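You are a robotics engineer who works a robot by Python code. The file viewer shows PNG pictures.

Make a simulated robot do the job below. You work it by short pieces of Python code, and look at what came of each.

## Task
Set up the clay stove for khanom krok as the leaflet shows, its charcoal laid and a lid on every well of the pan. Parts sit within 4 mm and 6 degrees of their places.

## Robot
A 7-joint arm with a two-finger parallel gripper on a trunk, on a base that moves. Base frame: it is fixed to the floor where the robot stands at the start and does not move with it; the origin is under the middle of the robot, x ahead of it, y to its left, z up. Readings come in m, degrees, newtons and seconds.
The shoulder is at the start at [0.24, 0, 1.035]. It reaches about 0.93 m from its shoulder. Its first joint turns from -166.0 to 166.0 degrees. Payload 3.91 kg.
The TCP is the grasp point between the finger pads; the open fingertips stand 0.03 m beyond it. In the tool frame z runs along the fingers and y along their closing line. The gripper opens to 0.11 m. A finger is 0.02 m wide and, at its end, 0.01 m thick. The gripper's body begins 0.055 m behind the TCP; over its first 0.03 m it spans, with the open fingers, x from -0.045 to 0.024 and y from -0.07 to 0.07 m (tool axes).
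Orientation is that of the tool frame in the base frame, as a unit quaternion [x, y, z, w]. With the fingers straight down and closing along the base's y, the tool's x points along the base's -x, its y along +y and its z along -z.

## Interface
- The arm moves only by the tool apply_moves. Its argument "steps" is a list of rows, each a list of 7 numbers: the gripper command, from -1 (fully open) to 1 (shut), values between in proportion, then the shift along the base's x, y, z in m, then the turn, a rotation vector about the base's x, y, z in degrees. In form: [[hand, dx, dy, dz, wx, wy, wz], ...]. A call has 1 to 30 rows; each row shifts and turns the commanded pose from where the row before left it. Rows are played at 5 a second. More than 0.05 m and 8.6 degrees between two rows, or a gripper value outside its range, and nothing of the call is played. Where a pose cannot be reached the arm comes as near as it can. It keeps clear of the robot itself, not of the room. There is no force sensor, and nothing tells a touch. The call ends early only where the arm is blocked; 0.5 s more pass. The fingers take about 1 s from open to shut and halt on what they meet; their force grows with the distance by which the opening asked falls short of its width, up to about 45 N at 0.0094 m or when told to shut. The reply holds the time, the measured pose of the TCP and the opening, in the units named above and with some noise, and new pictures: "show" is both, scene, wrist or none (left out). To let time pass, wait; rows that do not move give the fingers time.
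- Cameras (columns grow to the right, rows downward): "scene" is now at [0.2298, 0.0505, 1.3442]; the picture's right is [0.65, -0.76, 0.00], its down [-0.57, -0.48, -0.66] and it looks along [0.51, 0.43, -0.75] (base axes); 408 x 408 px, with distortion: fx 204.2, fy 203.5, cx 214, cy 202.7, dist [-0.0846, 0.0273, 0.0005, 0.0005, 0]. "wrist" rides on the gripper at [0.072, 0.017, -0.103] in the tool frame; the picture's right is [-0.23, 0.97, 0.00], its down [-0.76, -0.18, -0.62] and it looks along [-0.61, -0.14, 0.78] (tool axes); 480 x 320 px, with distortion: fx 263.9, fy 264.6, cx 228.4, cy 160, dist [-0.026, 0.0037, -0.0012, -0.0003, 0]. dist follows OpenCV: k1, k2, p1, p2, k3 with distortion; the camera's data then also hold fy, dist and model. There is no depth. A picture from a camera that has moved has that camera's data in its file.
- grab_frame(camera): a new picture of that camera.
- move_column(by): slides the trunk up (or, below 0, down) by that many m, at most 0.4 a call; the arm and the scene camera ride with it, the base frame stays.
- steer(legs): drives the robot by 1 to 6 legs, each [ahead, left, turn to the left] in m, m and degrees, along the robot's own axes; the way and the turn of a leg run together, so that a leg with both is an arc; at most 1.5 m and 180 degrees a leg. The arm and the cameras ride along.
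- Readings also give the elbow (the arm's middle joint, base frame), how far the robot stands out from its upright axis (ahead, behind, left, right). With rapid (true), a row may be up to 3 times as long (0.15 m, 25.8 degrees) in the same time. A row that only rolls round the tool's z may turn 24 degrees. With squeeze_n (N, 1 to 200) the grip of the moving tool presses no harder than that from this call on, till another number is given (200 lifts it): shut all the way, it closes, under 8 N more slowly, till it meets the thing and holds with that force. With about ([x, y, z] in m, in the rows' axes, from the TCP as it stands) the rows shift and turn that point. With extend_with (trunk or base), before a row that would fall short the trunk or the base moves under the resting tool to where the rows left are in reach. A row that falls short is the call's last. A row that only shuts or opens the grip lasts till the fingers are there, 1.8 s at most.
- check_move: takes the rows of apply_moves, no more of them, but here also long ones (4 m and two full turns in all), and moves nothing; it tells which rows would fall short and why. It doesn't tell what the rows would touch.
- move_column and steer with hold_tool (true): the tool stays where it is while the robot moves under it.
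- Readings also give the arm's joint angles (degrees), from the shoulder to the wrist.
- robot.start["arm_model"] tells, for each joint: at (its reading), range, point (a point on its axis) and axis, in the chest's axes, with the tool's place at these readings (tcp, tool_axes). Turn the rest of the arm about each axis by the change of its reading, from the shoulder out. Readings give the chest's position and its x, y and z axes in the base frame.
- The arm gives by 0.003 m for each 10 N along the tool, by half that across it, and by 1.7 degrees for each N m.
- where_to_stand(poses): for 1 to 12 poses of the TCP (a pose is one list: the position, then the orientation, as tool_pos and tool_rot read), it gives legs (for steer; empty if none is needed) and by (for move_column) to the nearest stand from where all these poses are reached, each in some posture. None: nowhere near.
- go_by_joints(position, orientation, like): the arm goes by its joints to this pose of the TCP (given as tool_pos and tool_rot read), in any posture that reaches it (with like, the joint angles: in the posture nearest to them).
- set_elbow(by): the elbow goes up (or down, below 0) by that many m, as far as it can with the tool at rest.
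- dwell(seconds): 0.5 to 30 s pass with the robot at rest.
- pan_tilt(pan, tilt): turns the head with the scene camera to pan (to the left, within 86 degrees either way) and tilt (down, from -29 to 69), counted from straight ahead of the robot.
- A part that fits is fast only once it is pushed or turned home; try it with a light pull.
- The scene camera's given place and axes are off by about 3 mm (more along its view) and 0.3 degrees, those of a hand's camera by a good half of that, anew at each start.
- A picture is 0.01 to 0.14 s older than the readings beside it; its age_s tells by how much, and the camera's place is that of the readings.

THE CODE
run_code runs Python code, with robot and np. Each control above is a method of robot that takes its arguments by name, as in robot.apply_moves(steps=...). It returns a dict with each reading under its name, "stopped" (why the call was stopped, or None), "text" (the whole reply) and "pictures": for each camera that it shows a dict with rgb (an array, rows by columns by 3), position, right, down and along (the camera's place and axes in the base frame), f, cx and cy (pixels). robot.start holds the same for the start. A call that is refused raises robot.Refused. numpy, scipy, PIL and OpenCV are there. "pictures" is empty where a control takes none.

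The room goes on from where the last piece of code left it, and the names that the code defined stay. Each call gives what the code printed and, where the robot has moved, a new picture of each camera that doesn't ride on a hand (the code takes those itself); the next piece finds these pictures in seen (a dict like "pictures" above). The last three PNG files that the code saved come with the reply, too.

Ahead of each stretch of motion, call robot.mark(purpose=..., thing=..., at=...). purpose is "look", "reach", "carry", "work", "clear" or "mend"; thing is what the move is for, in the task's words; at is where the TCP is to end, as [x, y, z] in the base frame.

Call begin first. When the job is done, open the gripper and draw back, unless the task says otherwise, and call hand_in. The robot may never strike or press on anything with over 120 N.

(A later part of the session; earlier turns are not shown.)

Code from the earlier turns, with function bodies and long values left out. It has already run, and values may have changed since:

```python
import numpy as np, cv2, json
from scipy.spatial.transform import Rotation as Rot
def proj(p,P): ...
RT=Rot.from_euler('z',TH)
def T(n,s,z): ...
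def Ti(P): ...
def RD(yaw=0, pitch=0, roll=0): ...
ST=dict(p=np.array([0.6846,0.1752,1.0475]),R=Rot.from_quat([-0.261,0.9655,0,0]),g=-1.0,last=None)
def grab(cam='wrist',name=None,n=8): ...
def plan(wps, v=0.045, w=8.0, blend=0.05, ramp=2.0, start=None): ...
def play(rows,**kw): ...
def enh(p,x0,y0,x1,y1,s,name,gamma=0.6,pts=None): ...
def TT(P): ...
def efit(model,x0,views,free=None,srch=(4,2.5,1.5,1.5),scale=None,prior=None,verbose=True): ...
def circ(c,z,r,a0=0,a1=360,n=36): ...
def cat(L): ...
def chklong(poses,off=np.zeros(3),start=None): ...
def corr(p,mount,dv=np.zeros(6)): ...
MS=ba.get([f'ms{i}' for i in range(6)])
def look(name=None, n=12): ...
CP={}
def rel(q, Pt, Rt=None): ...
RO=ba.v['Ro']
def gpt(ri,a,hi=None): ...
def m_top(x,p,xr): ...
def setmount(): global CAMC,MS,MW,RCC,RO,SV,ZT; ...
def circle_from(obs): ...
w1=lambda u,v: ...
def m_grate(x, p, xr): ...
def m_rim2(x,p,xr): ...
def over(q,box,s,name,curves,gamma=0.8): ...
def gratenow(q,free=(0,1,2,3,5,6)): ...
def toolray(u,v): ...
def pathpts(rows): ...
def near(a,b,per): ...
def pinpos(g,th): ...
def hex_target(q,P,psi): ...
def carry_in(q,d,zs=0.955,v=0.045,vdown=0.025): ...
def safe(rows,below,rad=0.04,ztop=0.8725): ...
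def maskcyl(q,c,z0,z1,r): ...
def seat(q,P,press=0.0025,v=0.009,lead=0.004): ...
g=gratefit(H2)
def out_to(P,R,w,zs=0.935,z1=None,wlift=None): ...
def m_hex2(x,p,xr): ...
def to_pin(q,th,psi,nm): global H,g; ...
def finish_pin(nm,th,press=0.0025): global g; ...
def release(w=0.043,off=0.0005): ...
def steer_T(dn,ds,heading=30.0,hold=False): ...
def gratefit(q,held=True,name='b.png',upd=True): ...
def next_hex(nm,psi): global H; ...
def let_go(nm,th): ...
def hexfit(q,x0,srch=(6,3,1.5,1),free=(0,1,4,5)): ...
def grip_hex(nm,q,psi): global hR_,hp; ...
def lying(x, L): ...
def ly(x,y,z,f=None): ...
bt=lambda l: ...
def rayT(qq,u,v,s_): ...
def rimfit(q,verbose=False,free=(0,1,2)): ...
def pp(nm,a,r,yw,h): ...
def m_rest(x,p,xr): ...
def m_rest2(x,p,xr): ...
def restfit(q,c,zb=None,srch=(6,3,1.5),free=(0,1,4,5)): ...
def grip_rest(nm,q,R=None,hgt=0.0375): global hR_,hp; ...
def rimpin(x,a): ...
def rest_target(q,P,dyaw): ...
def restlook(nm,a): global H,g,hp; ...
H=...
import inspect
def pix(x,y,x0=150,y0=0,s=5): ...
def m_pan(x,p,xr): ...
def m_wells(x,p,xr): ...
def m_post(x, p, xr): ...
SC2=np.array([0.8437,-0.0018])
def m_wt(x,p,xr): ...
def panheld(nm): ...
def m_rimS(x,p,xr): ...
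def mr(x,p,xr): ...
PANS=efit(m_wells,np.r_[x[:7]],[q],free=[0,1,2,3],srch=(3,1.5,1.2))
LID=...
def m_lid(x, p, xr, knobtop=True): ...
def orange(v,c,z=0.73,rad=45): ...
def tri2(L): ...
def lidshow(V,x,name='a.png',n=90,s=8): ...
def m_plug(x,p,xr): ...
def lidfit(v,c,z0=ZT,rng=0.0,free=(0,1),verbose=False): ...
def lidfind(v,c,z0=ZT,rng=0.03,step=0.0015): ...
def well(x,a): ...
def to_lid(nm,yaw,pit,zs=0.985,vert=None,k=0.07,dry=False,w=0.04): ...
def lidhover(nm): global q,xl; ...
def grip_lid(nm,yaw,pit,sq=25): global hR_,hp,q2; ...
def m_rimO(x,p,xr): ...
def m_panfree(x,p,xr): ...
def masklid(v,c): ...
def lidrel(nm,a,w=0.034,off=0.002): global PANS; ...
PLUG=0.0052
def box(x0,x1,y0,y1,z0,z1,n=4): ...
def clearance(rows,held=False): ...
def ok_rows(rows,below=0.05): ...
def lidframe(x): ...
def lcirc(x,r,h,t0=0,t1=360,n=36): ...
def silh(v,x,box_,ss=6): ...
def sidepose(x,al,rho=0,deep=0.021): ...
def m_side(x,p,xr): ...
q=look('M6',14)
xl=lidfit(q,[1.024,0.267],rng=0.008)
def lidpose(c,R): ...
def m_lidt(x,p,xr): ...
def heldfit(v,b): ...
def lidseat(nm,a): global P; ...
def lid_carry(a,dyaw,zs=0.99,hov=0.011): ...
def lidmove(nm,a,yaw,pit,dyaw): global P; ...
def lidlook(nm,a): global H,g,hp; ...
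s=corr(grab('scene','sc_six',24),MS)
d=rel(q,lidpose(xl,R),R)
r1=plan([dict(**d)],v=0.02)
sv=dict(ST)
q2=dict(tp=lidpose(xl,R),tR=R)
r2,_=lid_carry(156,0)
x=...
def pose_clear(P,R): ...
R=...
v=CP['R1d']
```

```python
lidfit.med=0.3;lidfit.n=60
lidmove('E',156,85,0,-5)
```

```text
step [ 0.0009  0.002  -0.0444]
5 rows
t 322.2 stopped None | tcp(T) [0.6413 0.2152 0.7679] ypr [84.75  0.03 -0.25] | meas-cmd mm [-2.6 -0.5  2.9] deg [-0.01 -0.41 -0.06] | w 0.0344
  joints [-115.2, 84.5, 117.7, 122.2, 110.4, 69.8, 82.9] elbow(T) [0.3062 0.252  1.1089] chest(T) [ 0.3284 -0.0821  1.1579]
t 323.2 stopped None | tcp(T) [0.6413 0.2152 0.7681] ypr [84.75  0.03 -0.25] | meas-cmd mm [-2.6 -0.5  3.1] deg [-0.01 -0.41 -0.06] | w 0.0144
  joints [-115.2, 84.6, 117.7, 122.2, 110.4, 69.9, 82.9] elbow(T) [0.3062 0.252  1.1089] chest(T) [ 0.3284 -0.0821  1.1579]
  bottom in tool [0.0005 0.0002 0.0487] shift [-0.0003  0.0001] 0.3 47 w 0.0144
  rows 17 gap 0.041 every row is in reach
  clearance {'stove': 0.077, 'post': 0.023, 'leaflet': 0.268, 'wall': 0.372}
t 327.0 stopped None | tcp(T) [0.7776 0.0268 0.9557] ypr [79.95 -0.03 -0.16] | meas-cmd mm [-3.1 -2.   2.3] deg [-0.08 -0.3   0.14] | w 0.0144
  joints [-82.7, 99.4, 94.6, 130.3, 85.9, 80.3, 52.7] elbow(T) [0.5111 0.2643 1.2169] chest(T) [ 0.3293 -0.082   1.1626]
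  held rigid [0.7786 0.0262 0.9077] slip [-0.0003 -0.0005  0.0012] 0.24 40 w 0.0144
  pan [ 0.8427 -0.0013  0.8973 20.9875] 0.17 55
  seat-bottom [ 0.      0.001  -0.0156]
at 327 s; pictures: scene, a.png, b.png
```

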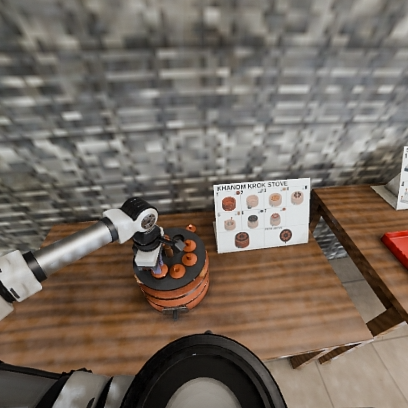

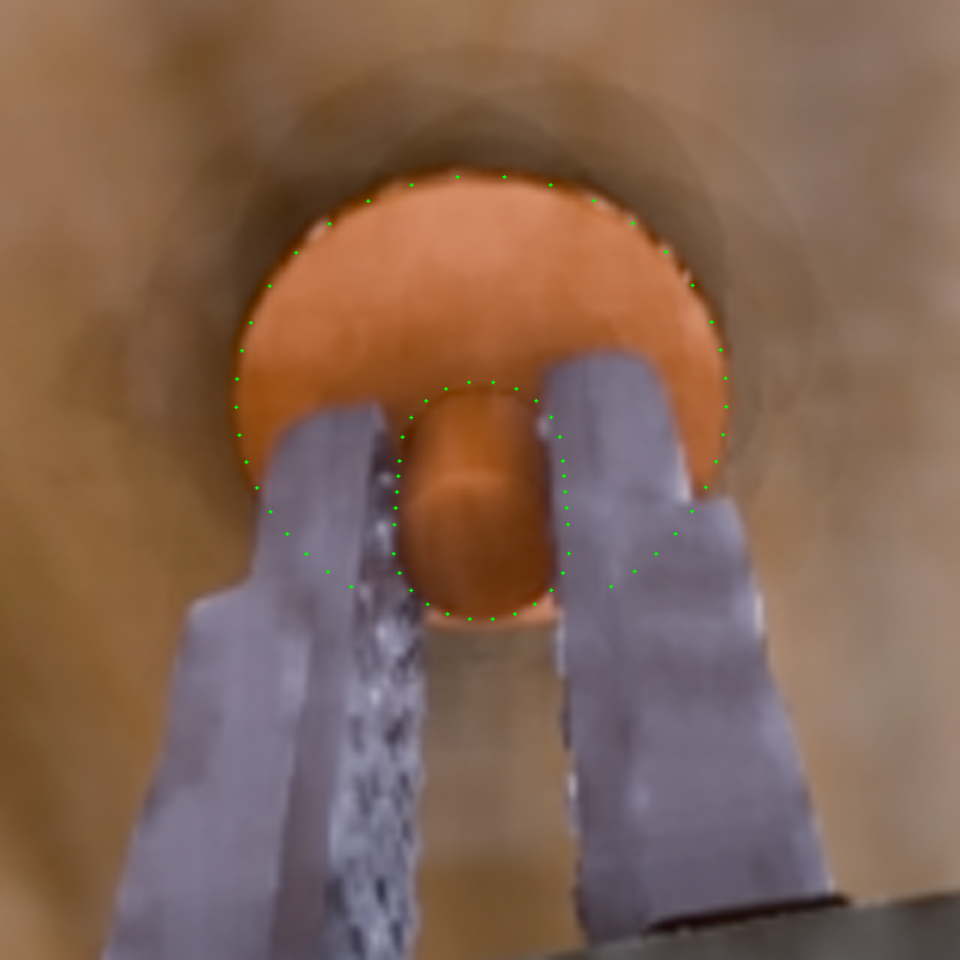

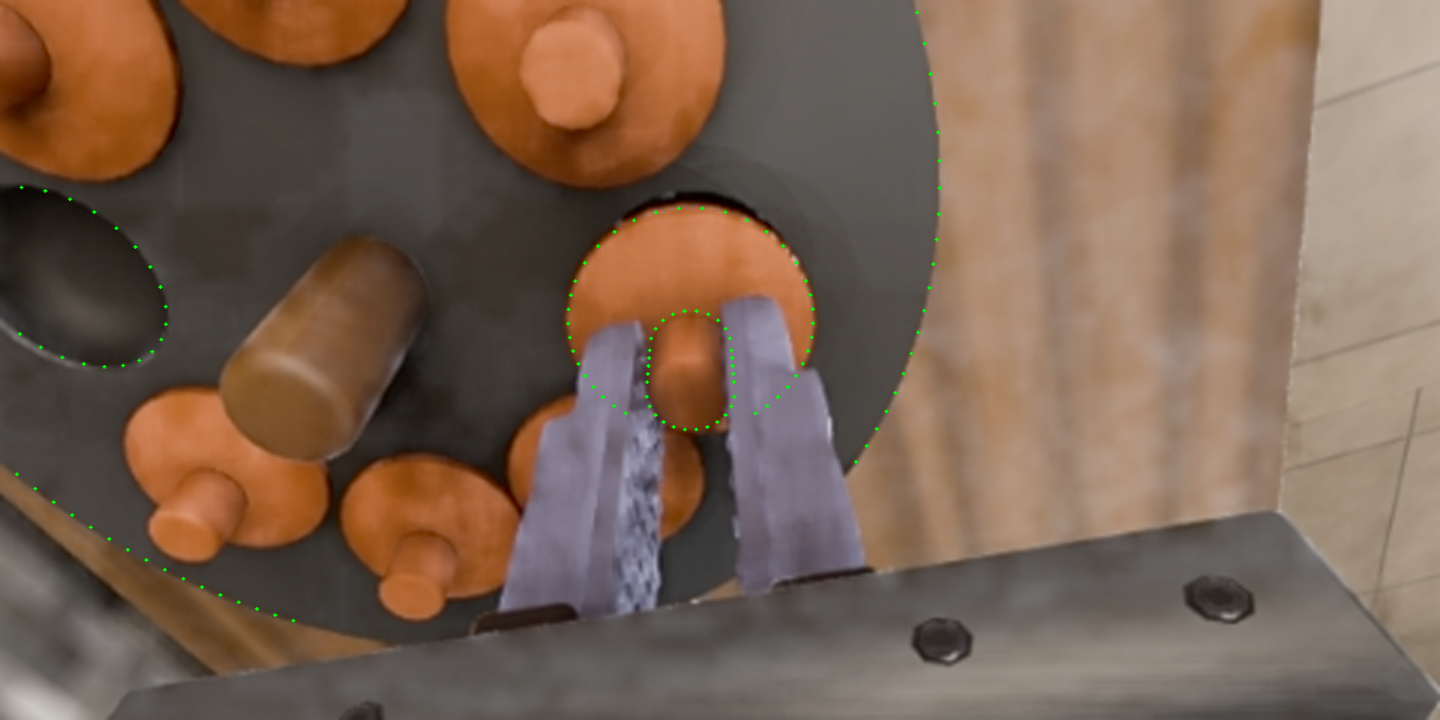

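```python
okk=lidseat('E',156)
R=RD(85,-15);Pn=lidpose(LID['D'],R);tz=R.apply([0,0,1]);Ph=Pn-tz*0.042;p0=Ti(ST['p']);e=Ti(Ph);print(e)
rows=plan([dict(p=T(p0[0],p0[1],1.012),v=0.028,b=0.03),dict(p=T(e[0]-0.01,e[1]+0.025,0.99),R=R,b=0.07),dict(p=Ph,v=0.035)])
print(np.round(pathpts(rows),3));ok_rows(rows+[[float(ST['g']),*map(float,tz*0.021),0,0,0]]*2,0.03)
```

```text
offset [ 0.      0.001  -0.0156]
5 rows
t 328.2 stopped None | tcp(T) [0.7778 0.0258 0.9419] ypr [79.95 -0.09 -0.07] | meas-cmd mm [-2.9 -4.   5.3] deg [-0.13 -0.2   0.14] | w 0.0144
  joints [-82.2, 98.4, 96.9, 130.1, 88.0, 79.3, 52.4] elbow(T) [0.5174 0.2637 1.2111] chest(T) [ 0.3287 -0.082   1.1629]
  held rigid [0.7784 0.0262 0.8929] slip [0.     0.0001 0.0007] 0.17 40 w 0.0144
  pan [ 0.8426 -0.0012  0.8973 20.9875] 0.14 42
  seat-bottom [ 0.0002  0.0011 -0.0008]
t 329.1 stopped None | tcp(T) [0.7806 0.0269 0.9426] ypr [79.95 -0.09 -0.07] | meas-cmd mm [-0.1 -2.9  3. ] deg [-0.13 -0.2   0.14] | w 0.0348
  joints [-82.2, 98.4, 96.7, 129.9, 87.7, 79.4, 52.6] elbow(T) [0.5153 0.2667 1.2117] chest(T) [ 0.3293 -0.082   1.1626]
  free lid - seat [ 0.0007 -0.0002  0.0003] 0.47 pan [ 0.8432 -0.0015  0.8973] 40
[ 1.0968 -0.0587  0.809 ]
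[[ 0.781  0.03   0.947  0.072]
 [ 0.781  0.03   0.967  0.072]
 [ 0.782  0.029  0.995  0.07 ]
 [ 0.813  0.023  1.01   0.041]
 [ 0.857  0.014  1.007  0.021]
 [ 0.9    0.005  1.003  0.056]
 [ 0.944 -0.004  1.     0.099]
 [ 0.987 -0.013  0.997  0.143]
 [ 1.031 -0.022  0.993  0.187]
 [ 1.07  -0.032  0.975  0.227]
 [ 1.087 -0.039  0.946  0.245]
 [ 1.091 -0.045  0.912  0.25 ]
 [ 1.093 -0.049  0.877  0.253]
 [ 1.095 -0.054  0.843  0.255]
 [ 1.096 -0.058  0.818  0.258]
 [ 1.097 -0.059  0.809  0.258]]
  rows 18 gap 0.067 every row is in reach
  clearance {'stove': 0.052, 'post': 0.022, 'leaflet': 0.011, 'wall': 0.056}
at 329 s; pictures: scene, b.png, c.png
```

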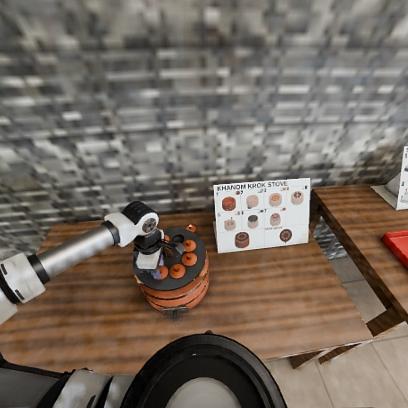

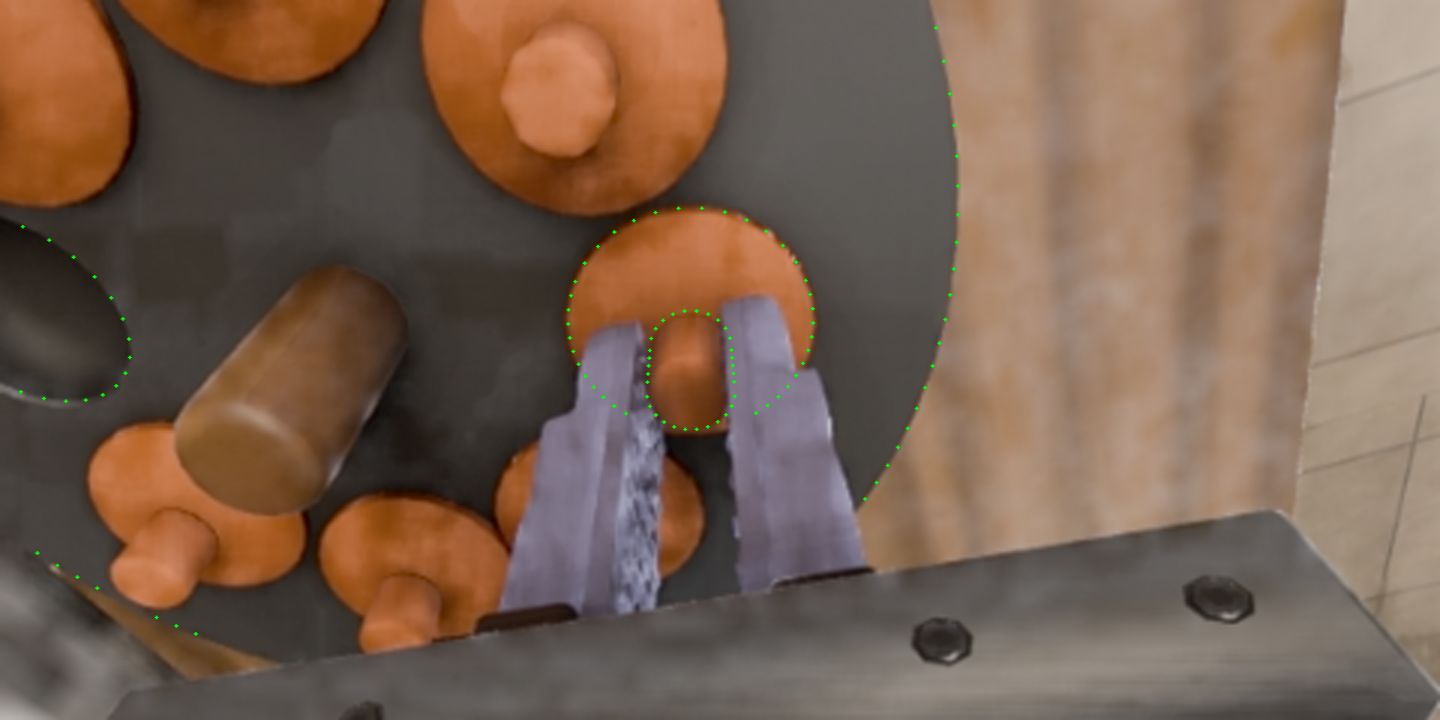

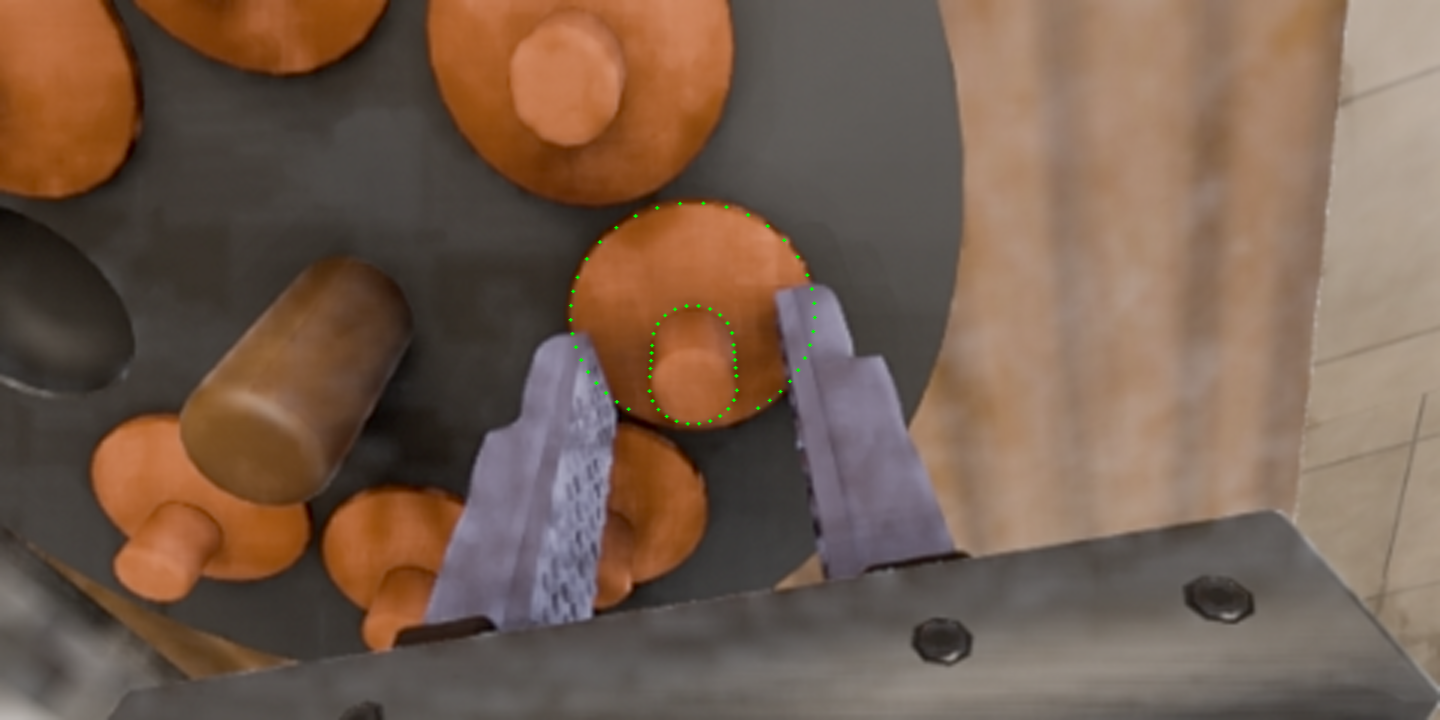

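```python
src=inspect.getsource(clearance).replace('A[:,1]+0.165','A[:,1]+0.183');exec(src)
R=RD(85,-17);Pn=lidpose(LID['D'],R);tz=R.apply([0,0,1]);Ph=Pn-tz*0.042;p0=Ti(ST['p']);e=Ti(Ph)
rows=plan([dict(p=T(p0[0],p0[1],1.016),v=0.028,b=0.03),dict(p=T(e[0]-0.008,e[1]+0.028,0.992),R=R,b=0.07),dict(p=Ph,v=0.035)])
if ok_rows(rows+[[float(ST['g']),*map(float,tz*0.021),0,0,0]]*2,0.03):
    robot.mark(purpose='reach',thing='lid',at=[float(v) for v in Pn])
    play(rows);lidhover('D')
    s=corr(grab('scene','sc_D',12),MS);enh(s,120,170,260,310,8,'c.png',0.8)
```

```text
rows 19 gap 0.07 every row is in reach
  clearance {'stove': 0.052, 'post': 0.023, 'leaflet': 0.034, 'wall': 0.055}
t 333.0 stopped None | tcp(T) [ 1.0946 -0.0598  0.8103] ypr [ 85.16 -17.04  -0.2 ] | meas-cmd mm [-2.4 -3.4  1.7] deg [-0.06 -0.18  0.22] | w 0.0348
  joints [-30.1, 78.2, 95.6, 44.1, 77.0, 75.1, 83.6] elbow(T) [0.7524 0.059  1.088 ] chest(T) [ 0.3291 -0.0819  1.1626]
  lid [ 1.0954 -0.0765] moved [ 0.     -0.0007] 0.17 64
at 333 s; pictures: scene, a.png, c.png
```

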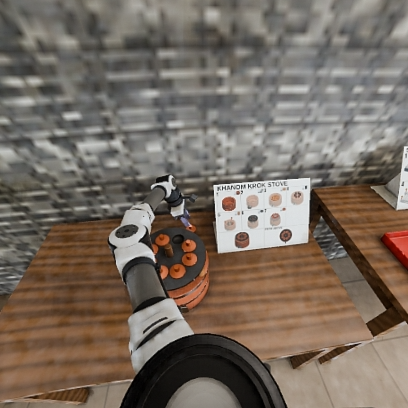

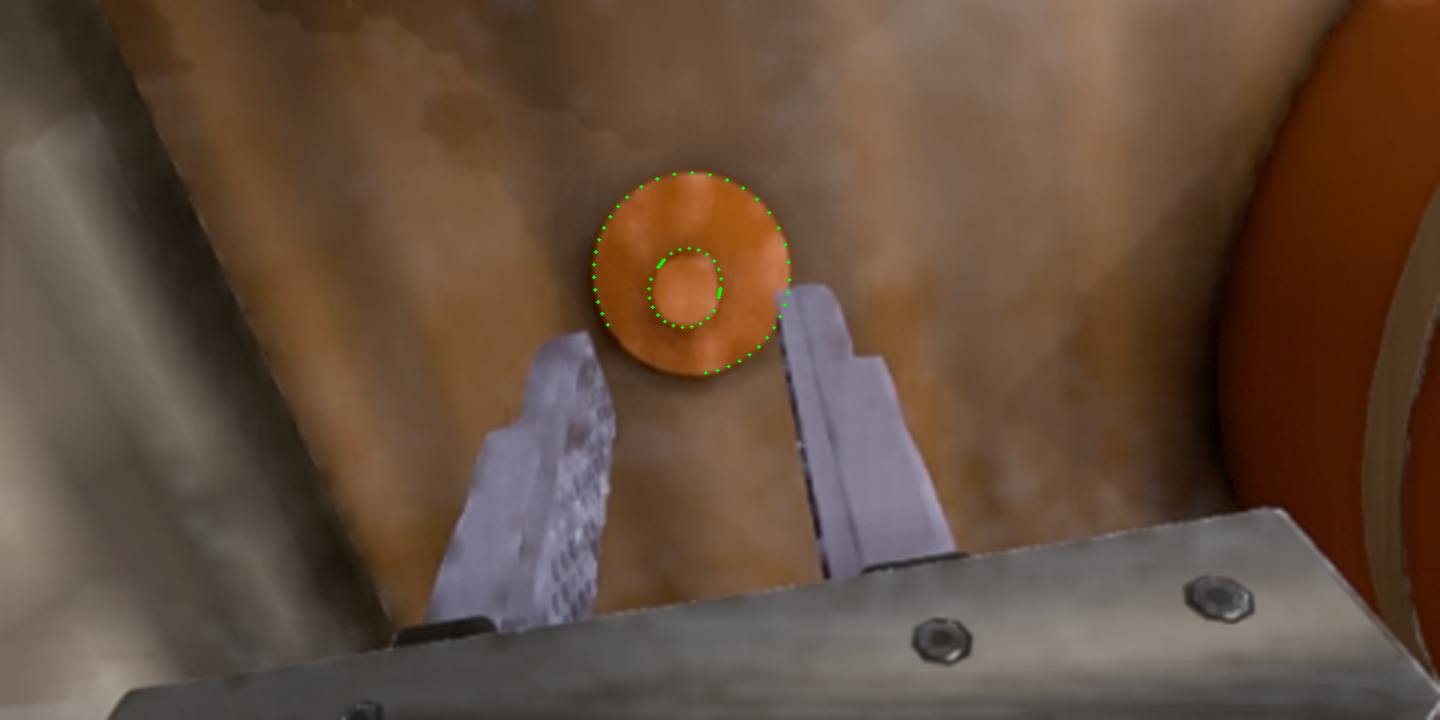

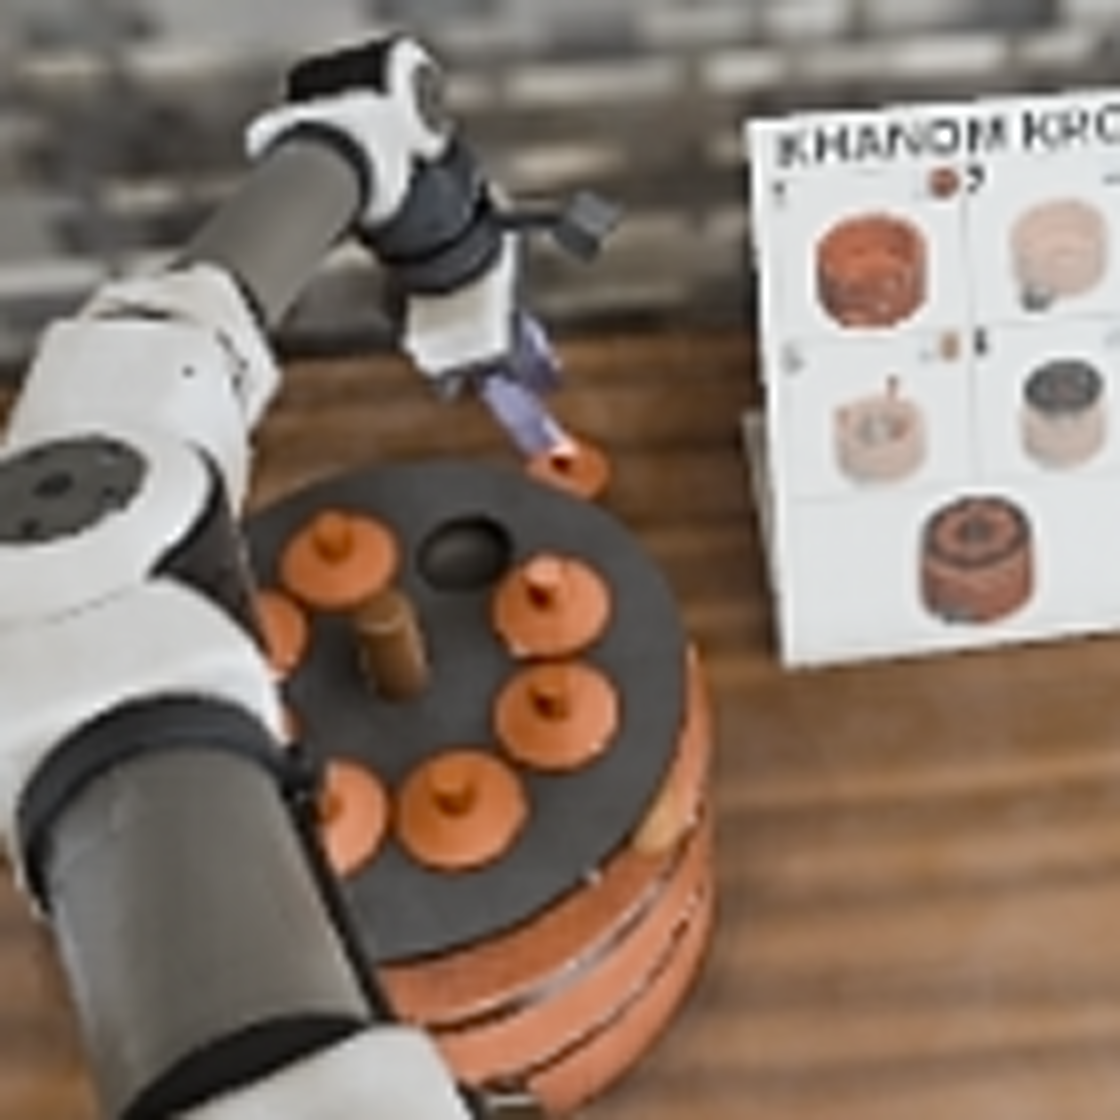

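```python
lidmove('D',336,85,-17,0)
```

```text
step [ 0.0009 -0.0098 -0.0421]
5 rows
t 334.3 stopped None | tcp(T) [ 1.0968 -0.0683  0.7684] ypr [ 85.16 -17.04  -0.2 ] | meas-cmd mm [-1.1 -2.   1.9] deg [-0.09 -0.29  0.29] | w 0.0348
  joints [-25.7, 74.6, 95.6, 36.5, 77.2, 72.7, 87.3] elbow(T) [0.7552 0.0324 1.063 ] chest(T) [ 0.3293 -0.082   1.1626]
t 335.1 stopped None | tcp(T) [ 1.0969 -0.0684  0.7686] ypr [ 85.16 -17.04  -0.2 ] | meas-cmd mm [-1.1 -2.1  2.1] deg [-0.09 -0.29  0.29] | w 0.0144
  joints [-25.7, 74.6, 95.6, 36.5, 77.2, 72.7, 87.2] elbow(T) [0.7552 0.0324 1.063 ] chest(T) [ 0.3293 -0.082   1.1626]
  bottom in tool [-0.007   0.0001  0.0485] shift [0.0012 0.0008] 0.16 40 w 0.0144
  rows 17 gap 0.041 every row is in reach
  clearance {'stove': 0.052, 'post': 0.022, 'leaflet': 0.036, 'wall': 0.053}
t 339.0 stopped None | tcp(T) [ 0.9062 -0.0238  0.9574] ypr [ 85.16 -17.04  -0.2 ] | meas-cmd mm [-1.6 -3.5  2.5] deg [-0.09 -0.29  0.29] | w 0.0144
  joints [-66.5, 90.6, 92.0, 104.1, 75.4, 78.8, 58.5] elbow(T) [0.6076 0.23   1.168 ] chest(T) [ 0.3292 -0.082   1.1626]
  held rigid [ 0.9068 -0.0299  0.9084] slip [-0.0001 -0.0002  0.    ] 0.18 37 w 0.0144
  pan [ 0.8426 -0.0016  0.8973 20.9875] 0.14 21
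  seat-bottom [-0.0002 -0.0002 -0.0164]
at 339 s; pictures: scene, a.png, b.png
```

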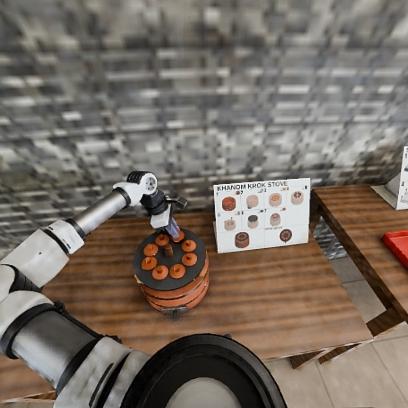

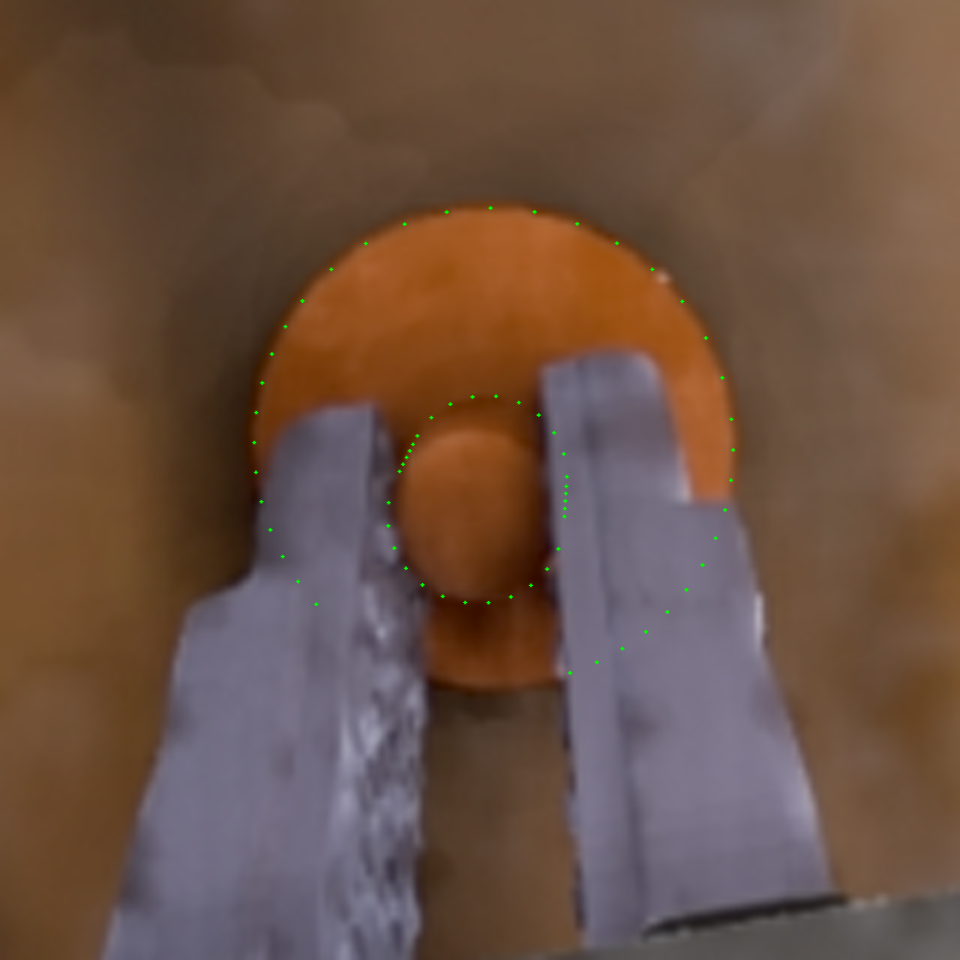

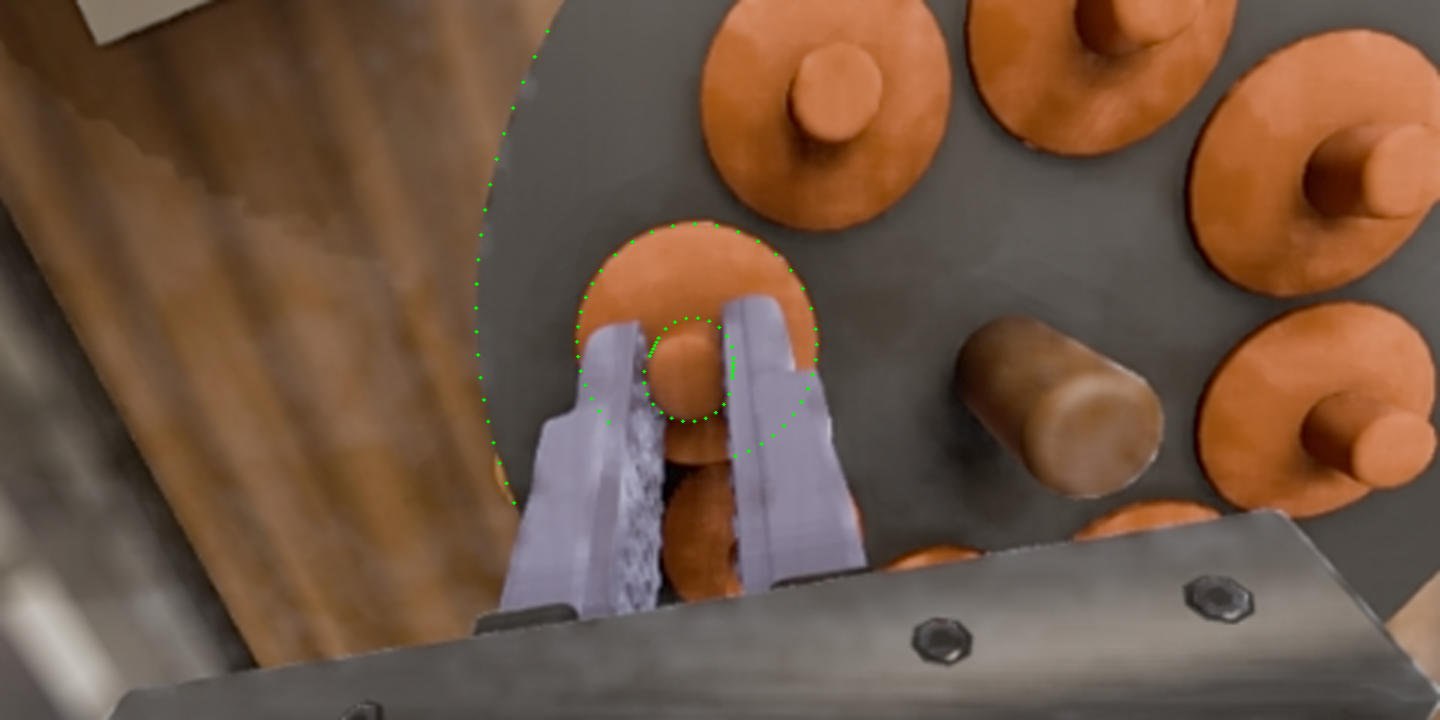

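```python
v=dict(H);v.pop('mask',None)
xp=efit(m_post,[g[0],g[1],g[2],0.05,0.0118],[v],free=[0,1],srch=(3,1.5,1.2))
ds=[]
for a in(291,246,201,156):
    Wc=well(g,a)-[0,0,PLUG-0.0006];x=lidfit(v,Wc[:2],z0=Wc[2]);ds.append(x[:2]-Wc[:2]);print(a,x[:2]-Wc[:2],round(lidfit.med,2),lidfit.n)
m=np.mean(ds,0);print('mean',m,'post',xp[:2]-g[:2])
if np.abs(m).max()<0.0015:
    lidseat('D',336)
```

```text
fit [ 0.8429 -0.0026  0.8973  0.05    0.0118] n 39 med 0.302
291 [ 0.0015 -0.0005] 0.25 54
246 [ 0.0012 -0.0009] 0.13 34
201 [0.0004 0.0006] 0.27 55
156 [ 0.0013 -0.0006] 0.18 47
mean [ 0.0011 -0.0004] post [ 0.0003 -0.0011]
  offset [-0.0002 -0.0002 -0.0164]
5 rows
t 340.2 stopped None | tcp(T) [ 0.9064 -0.0219  0.9418] ypr [ 85.16 -17.04  -0.2 ] | meas-cmd mm [-1.3 -1.4  4.4] deg [-0.09 -0.29  0.29] | w 0.0144
  joints [-66.6, 89.6, 93.4, 104.2, 76.8, 77.7, 58.8] elbow(T) [0.6078 0.2324 1.1585] chest(T) [ 0.3289 -0.0821  1.1627]
  held rigid [ 0.9059 -0.0288  0.893 ] slip [-0.     -0.0002 -0.0002] 0.14 36 w 0.0144
  pan [ 0.8428 -0.001   0.8973 20.9875] 0.12 22
  seat-bottom [ 0.001  -0.0008 -0.001 ]
t 341.1 stopped None | tcp(T) [ 0.9056 -0.0212  0.9422] ypr [ 85.16 -17.04  -0.2 ] | meas-cmd mm [-2.  -0.8  2.9] deg [-0.09 -0.29  0.29] | w 0.034
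  joints [-66.6, 89.7, 93.3, 104.2, 76.7, 77.7, 58.8] elbow(T) [0.6066 0.2315 1.1574] chest(T) [ 0.3292 -0.082   1.1626]
  free lid - seat [-0.001   0.0006  0.0008] 0.27 pan [ 0.8426 -0.0012  0.8973] 18
at 341 s; pictures: scene, b.png, c.png
```

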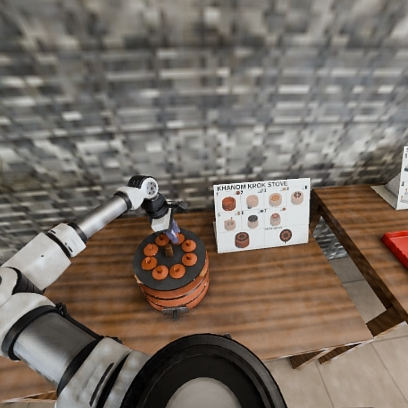

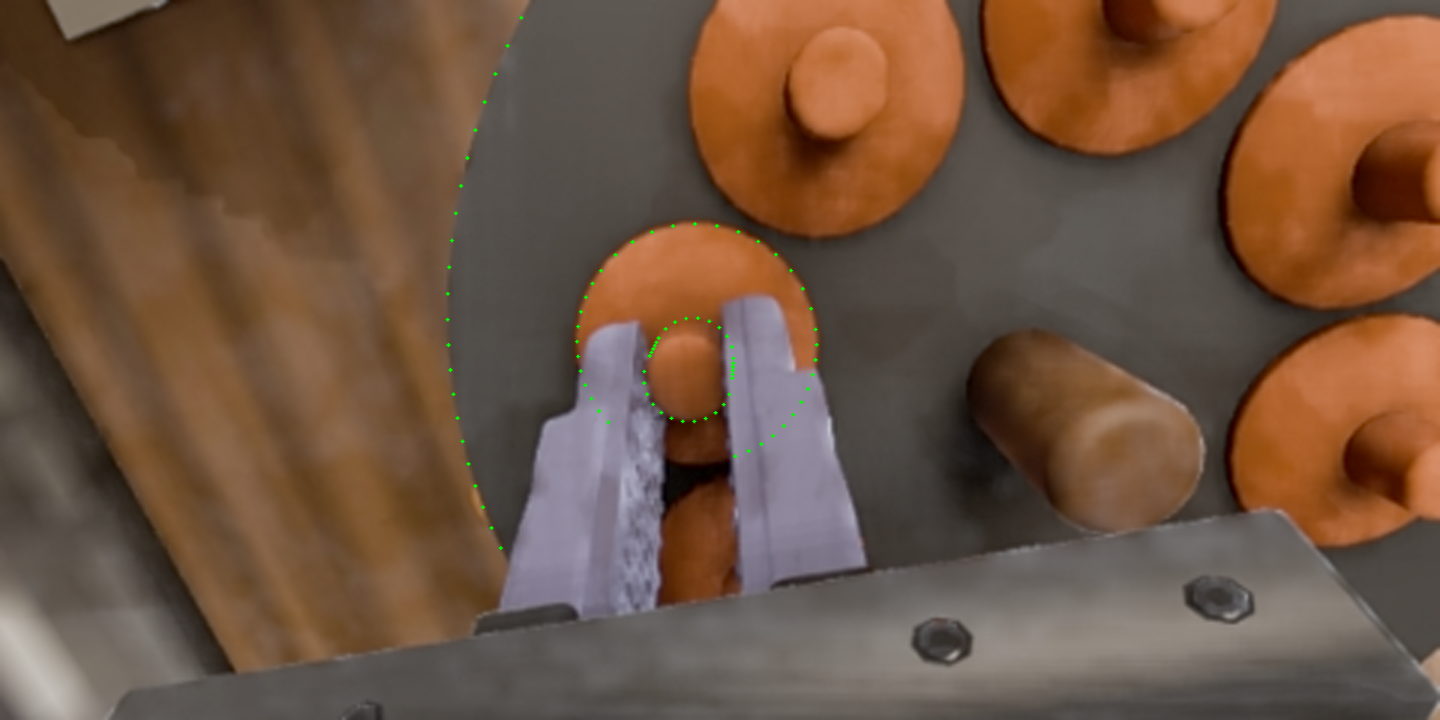

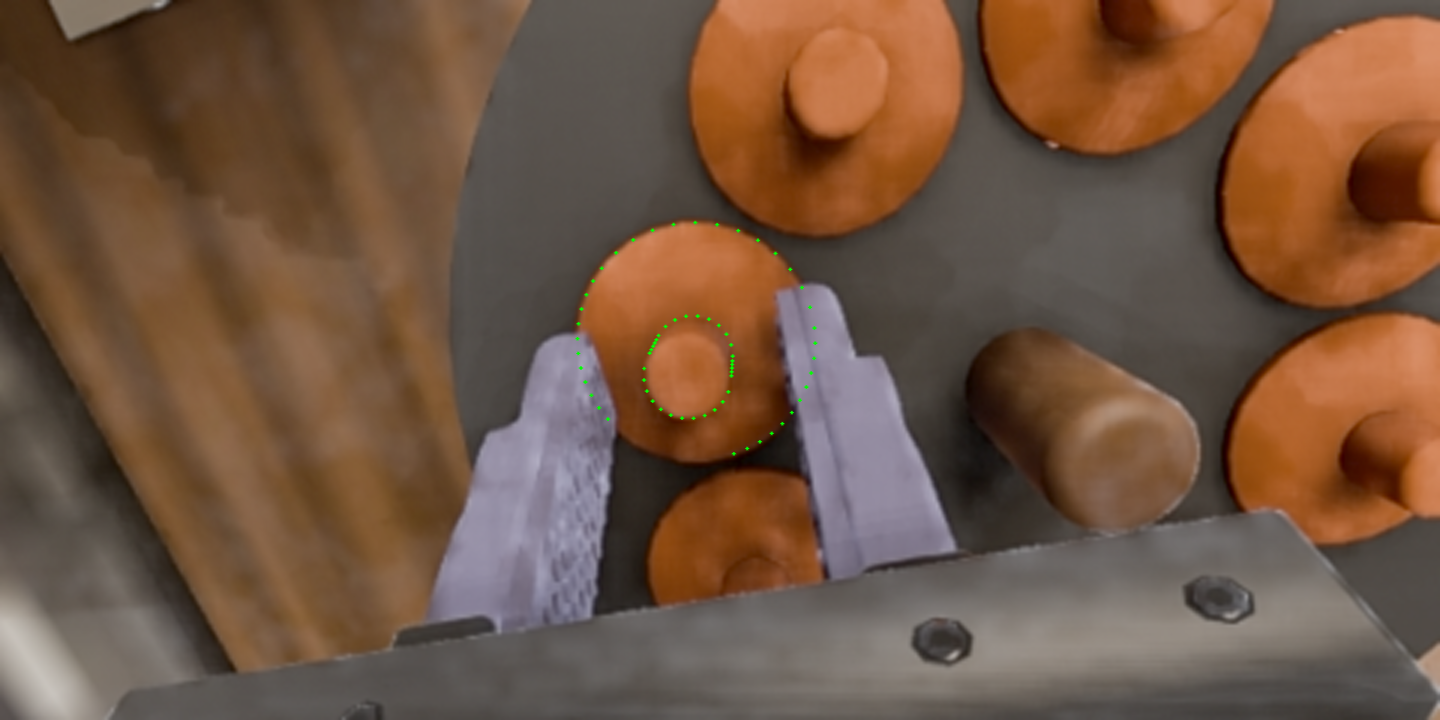

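```python
p0=Ti(ST['p']);Pe=T(0.835,-0.115,1.14)
rows=plan([dict(p=T(p0[0],p0[1]+0.01,1.0),v=0.028,b=0.03),dict(p=Pe,R=RD(85,0),g=-1,v=0.04)])
if ok_rows(rows,0.03):
    robot.mark(purpose='clear',thing='lid',at=[float(v) for v in Pe])
    play(rows)
    v=look('final',24);s=corr(grab('scene','sc_final',24),MS)
    enh(v,90,0,370,200,5,'a.png',0.7);enh(s,115,210,235,335,9,'c.png',0.8)
    def m_edge(x,p,xr): return cat([circ(x,x[2],x[4],n=160)])
    gf=efit(m_edge,PANS,[v],free=[0,1],srch=(4,2,1.2))
    for a in range(21,360,45):
        Wc=well(gf,a)-[0,0,0.0045];x=lidfit(v,Wc[:2],z0=Wc[2]);print(a,np.round((x[:2]-Wc[:2])*1000,1),round(lidfit.med,2),lidfit.n)
```

```text
rows 9 gap 1 every row is in reach
  clearance {'stove': 0.055, 'post': 0.019, 'leaflet': 0.168, 'wall': 0.244}
t 343.4 stopped None | tcp(T) [ 0.8327 -0.1184  1.1405] ypr [85.22 -0.19 -0.12] | meas-cmd mm [-2.3 -3.4  0.5] deg [-0.2  -0.11  0.22] | w 0.1101
  joints [-58.5, 111.3, 73.7, 115.1, 63.8, 94.5, 33.5] elbow(T) [0.6349 0.178  1.2982] chest(T) [ 0.3283 -0.082   1.1613]
fit [ 0.8431 -0.001   0.8973 20.9875  0.1226  0.0701  0.0213] n 154 med 0.138
21 [-0.5  1.2] 0.27 68
66 [-1.6 -0.1] 0.16 67
111 [ 0.6 -0.3] 0.15 68
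156 [ 0.6 -0.2] 0.23 67
201 [-0.3  0.5] 0.19 67
246 [ 0.8 -1.2] 0.25 68
291 [ 1.1 -0.9] 0.22 65
336 [-1.3  0.5] 0.19 67
at 343 s; pictures: scene, a.png, c.png
```

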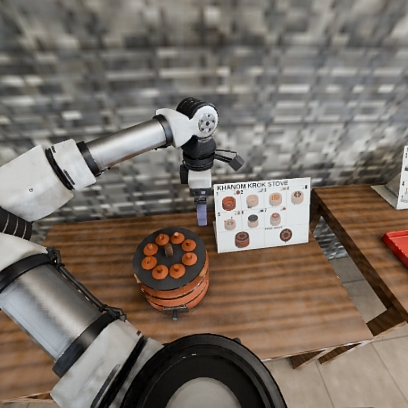

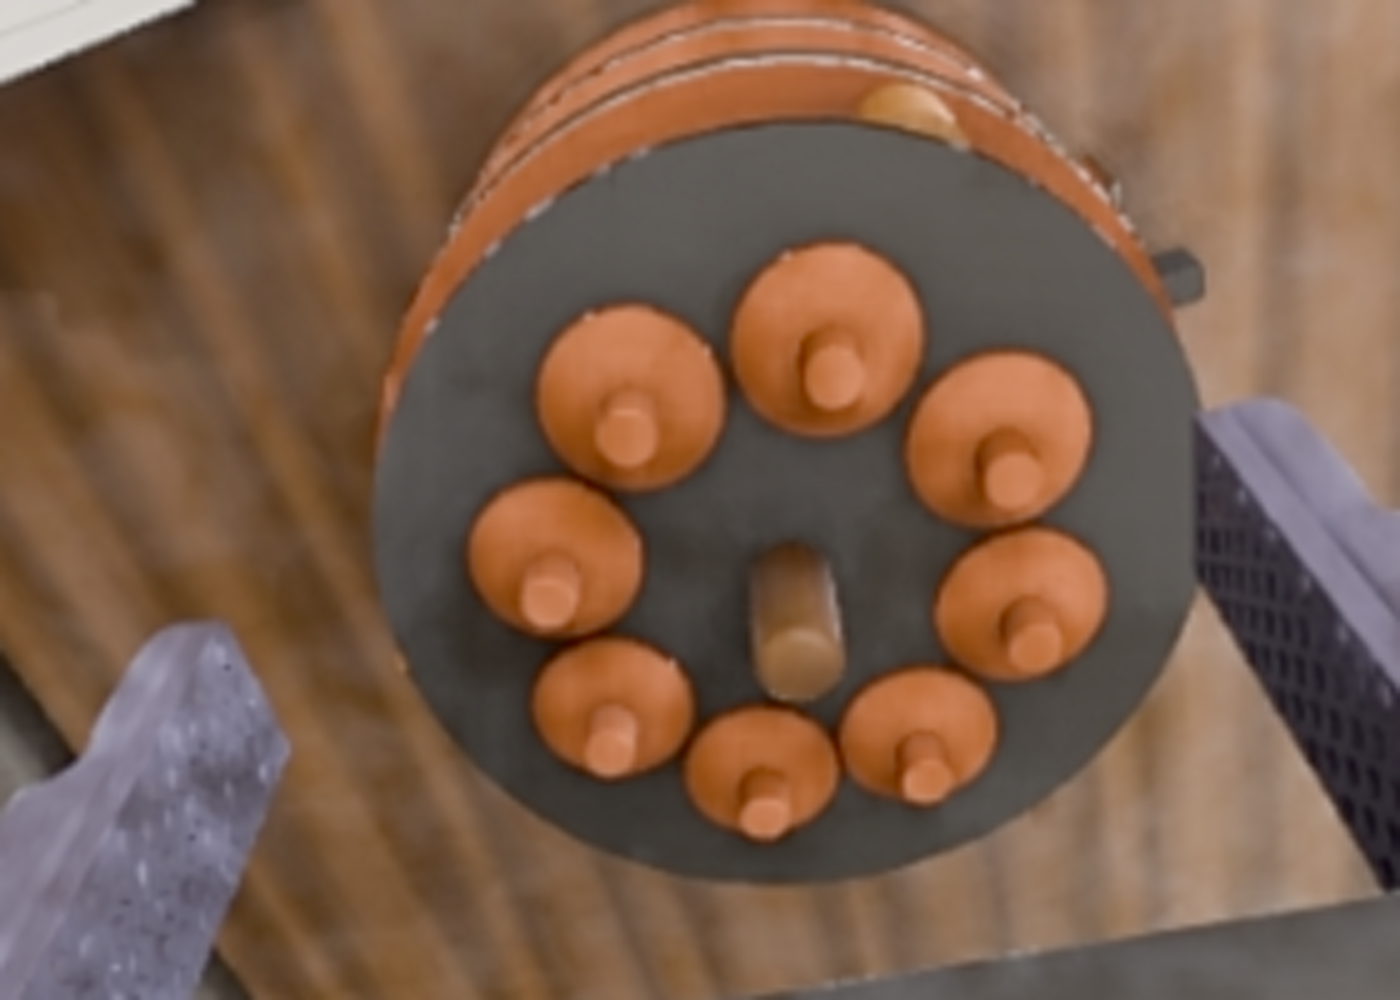

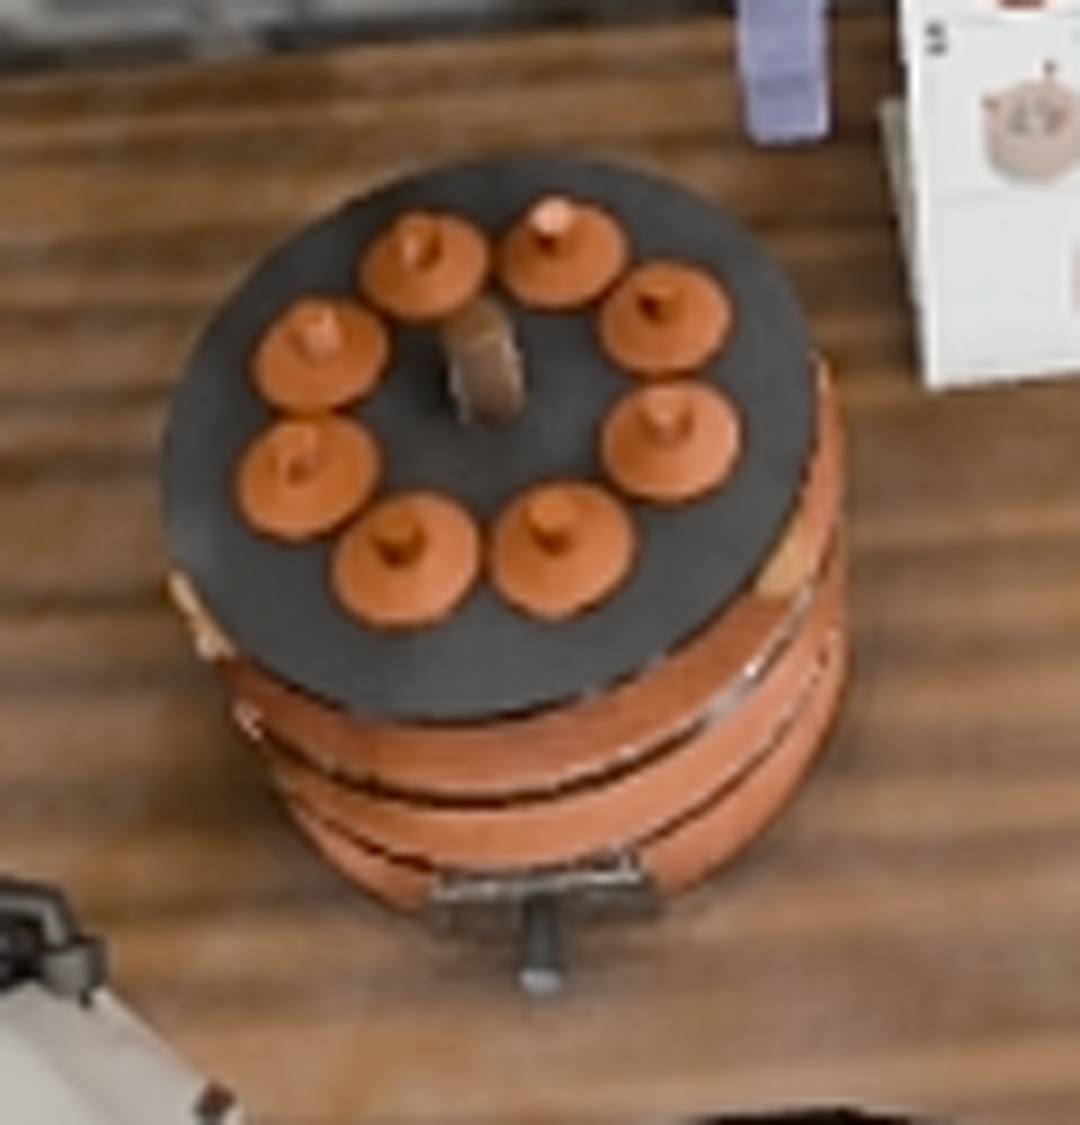

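```python
for a in range(21,360,45):
    Wc=well(gf,a)-[0,0,0.0045];x=lidfit(v,Wc[:2],z0=Wc[2]);xt=efit(m_lidt,np.r_[x,0,0],[v],free=[0,1,8,9],srch=(1.2,1.2),verbose=False);print(a,'tilt',np.round(xt[8:],1))
def m_rimF(x,p,xr): return cat([circ(x,x[2],RO,215,325,50)])
gr=efit(m_rimF,[*SC2,0.8582],[v],free=[0,1],srch=(1.2,1));print('pan - stove',gf[:2]-gr[:2])
for k in('Fc','Fd','Hc'):
    w=dict(CP[k]);w.pop('mask',None)
    def m_r(x,p,xr): return cat([circ(x,x[2],RO,165,310,70)])
    print(k,efit(m_r,[*SC2,0.8582],[w],free=[0,1],srch=(2,1.2),verbose=False)[:2],len(efit.fun))
pts=np.r_[proj(v,TT(circ(gf,0.8582,RO,n=90)[0])),proj(v,TT(circ(gf,gf[2],gf[4],n=90)[0]))]
enh(v,140,0,360,190,6,'a.png',0.7,pts)
```

```text
21 tilt [ 1.1 -0.2]
66 tilt [ 1.7 -1. ]
111 tilt [ 2.3 -0.3]
156 tilt [ 2.3 -0.3]
201 tilt [2.2 0.2]
246 tilt [1.6 0.5]
291 tilt [ 2.  -0.2]
336 tilt [ 2.3 -1.7]
fit [ 0.8436 -0.0013  0.8582] n 46 med 0.358
pan - stove [-0.0005  0.0003]
Fc [ 0.8433 -0.0018] 32
Fd [ 0.8433 -0.0013] 34
Hc [ 0.8437 -0.0022] 20
at 343 s; pictures: a.png
```

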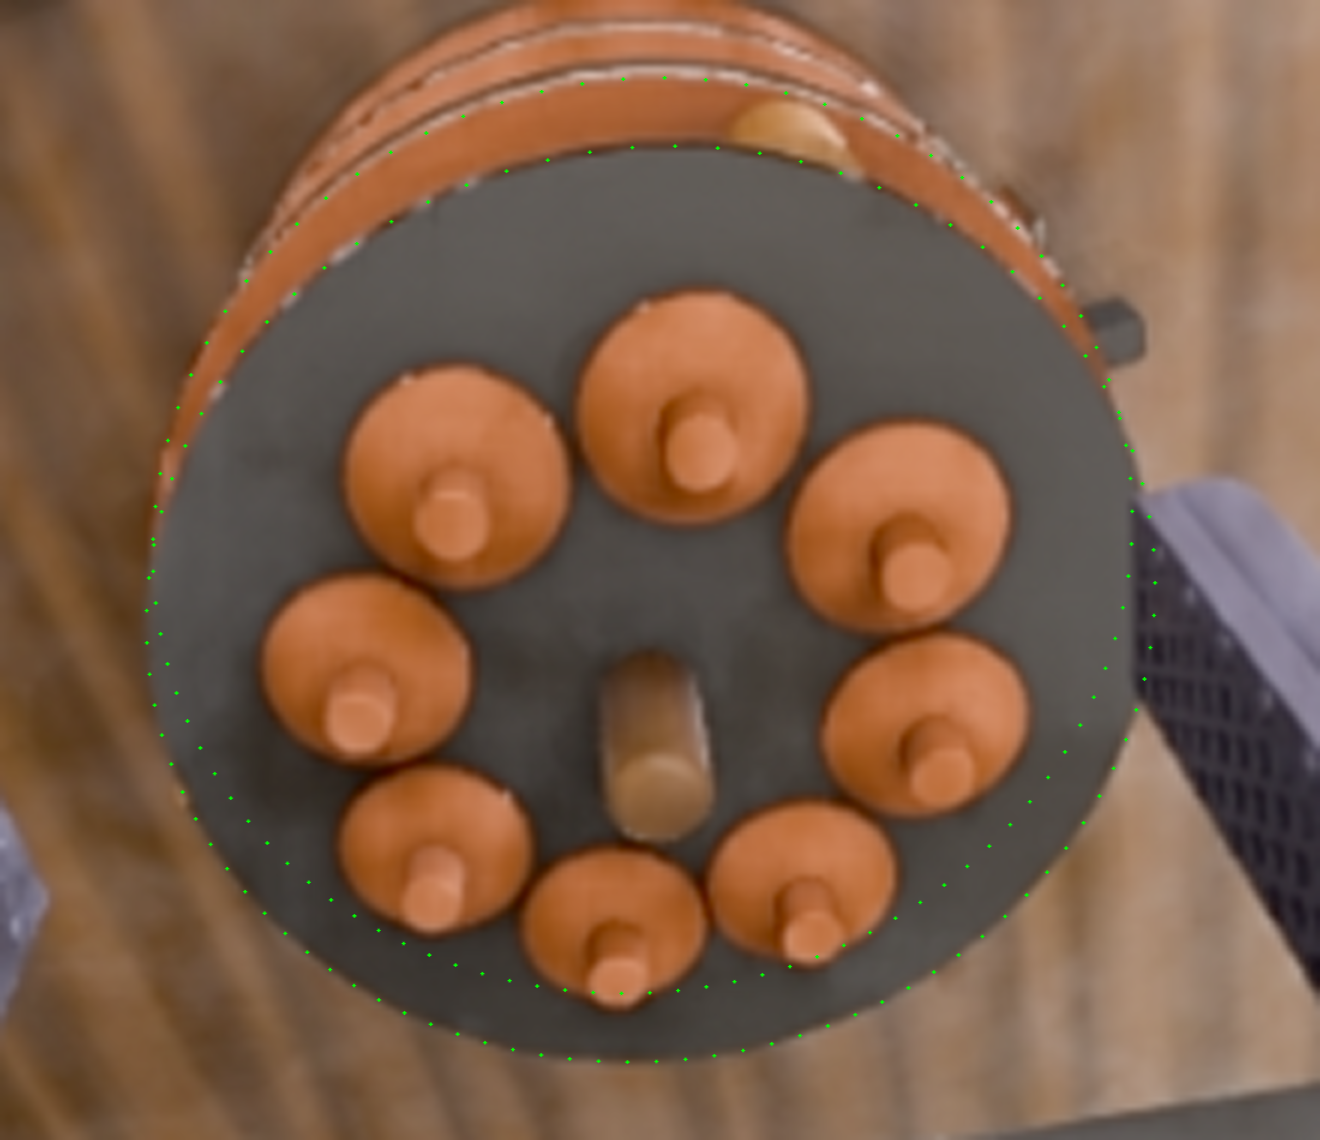

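Request:
hand_in()

```text
Handed in.
```

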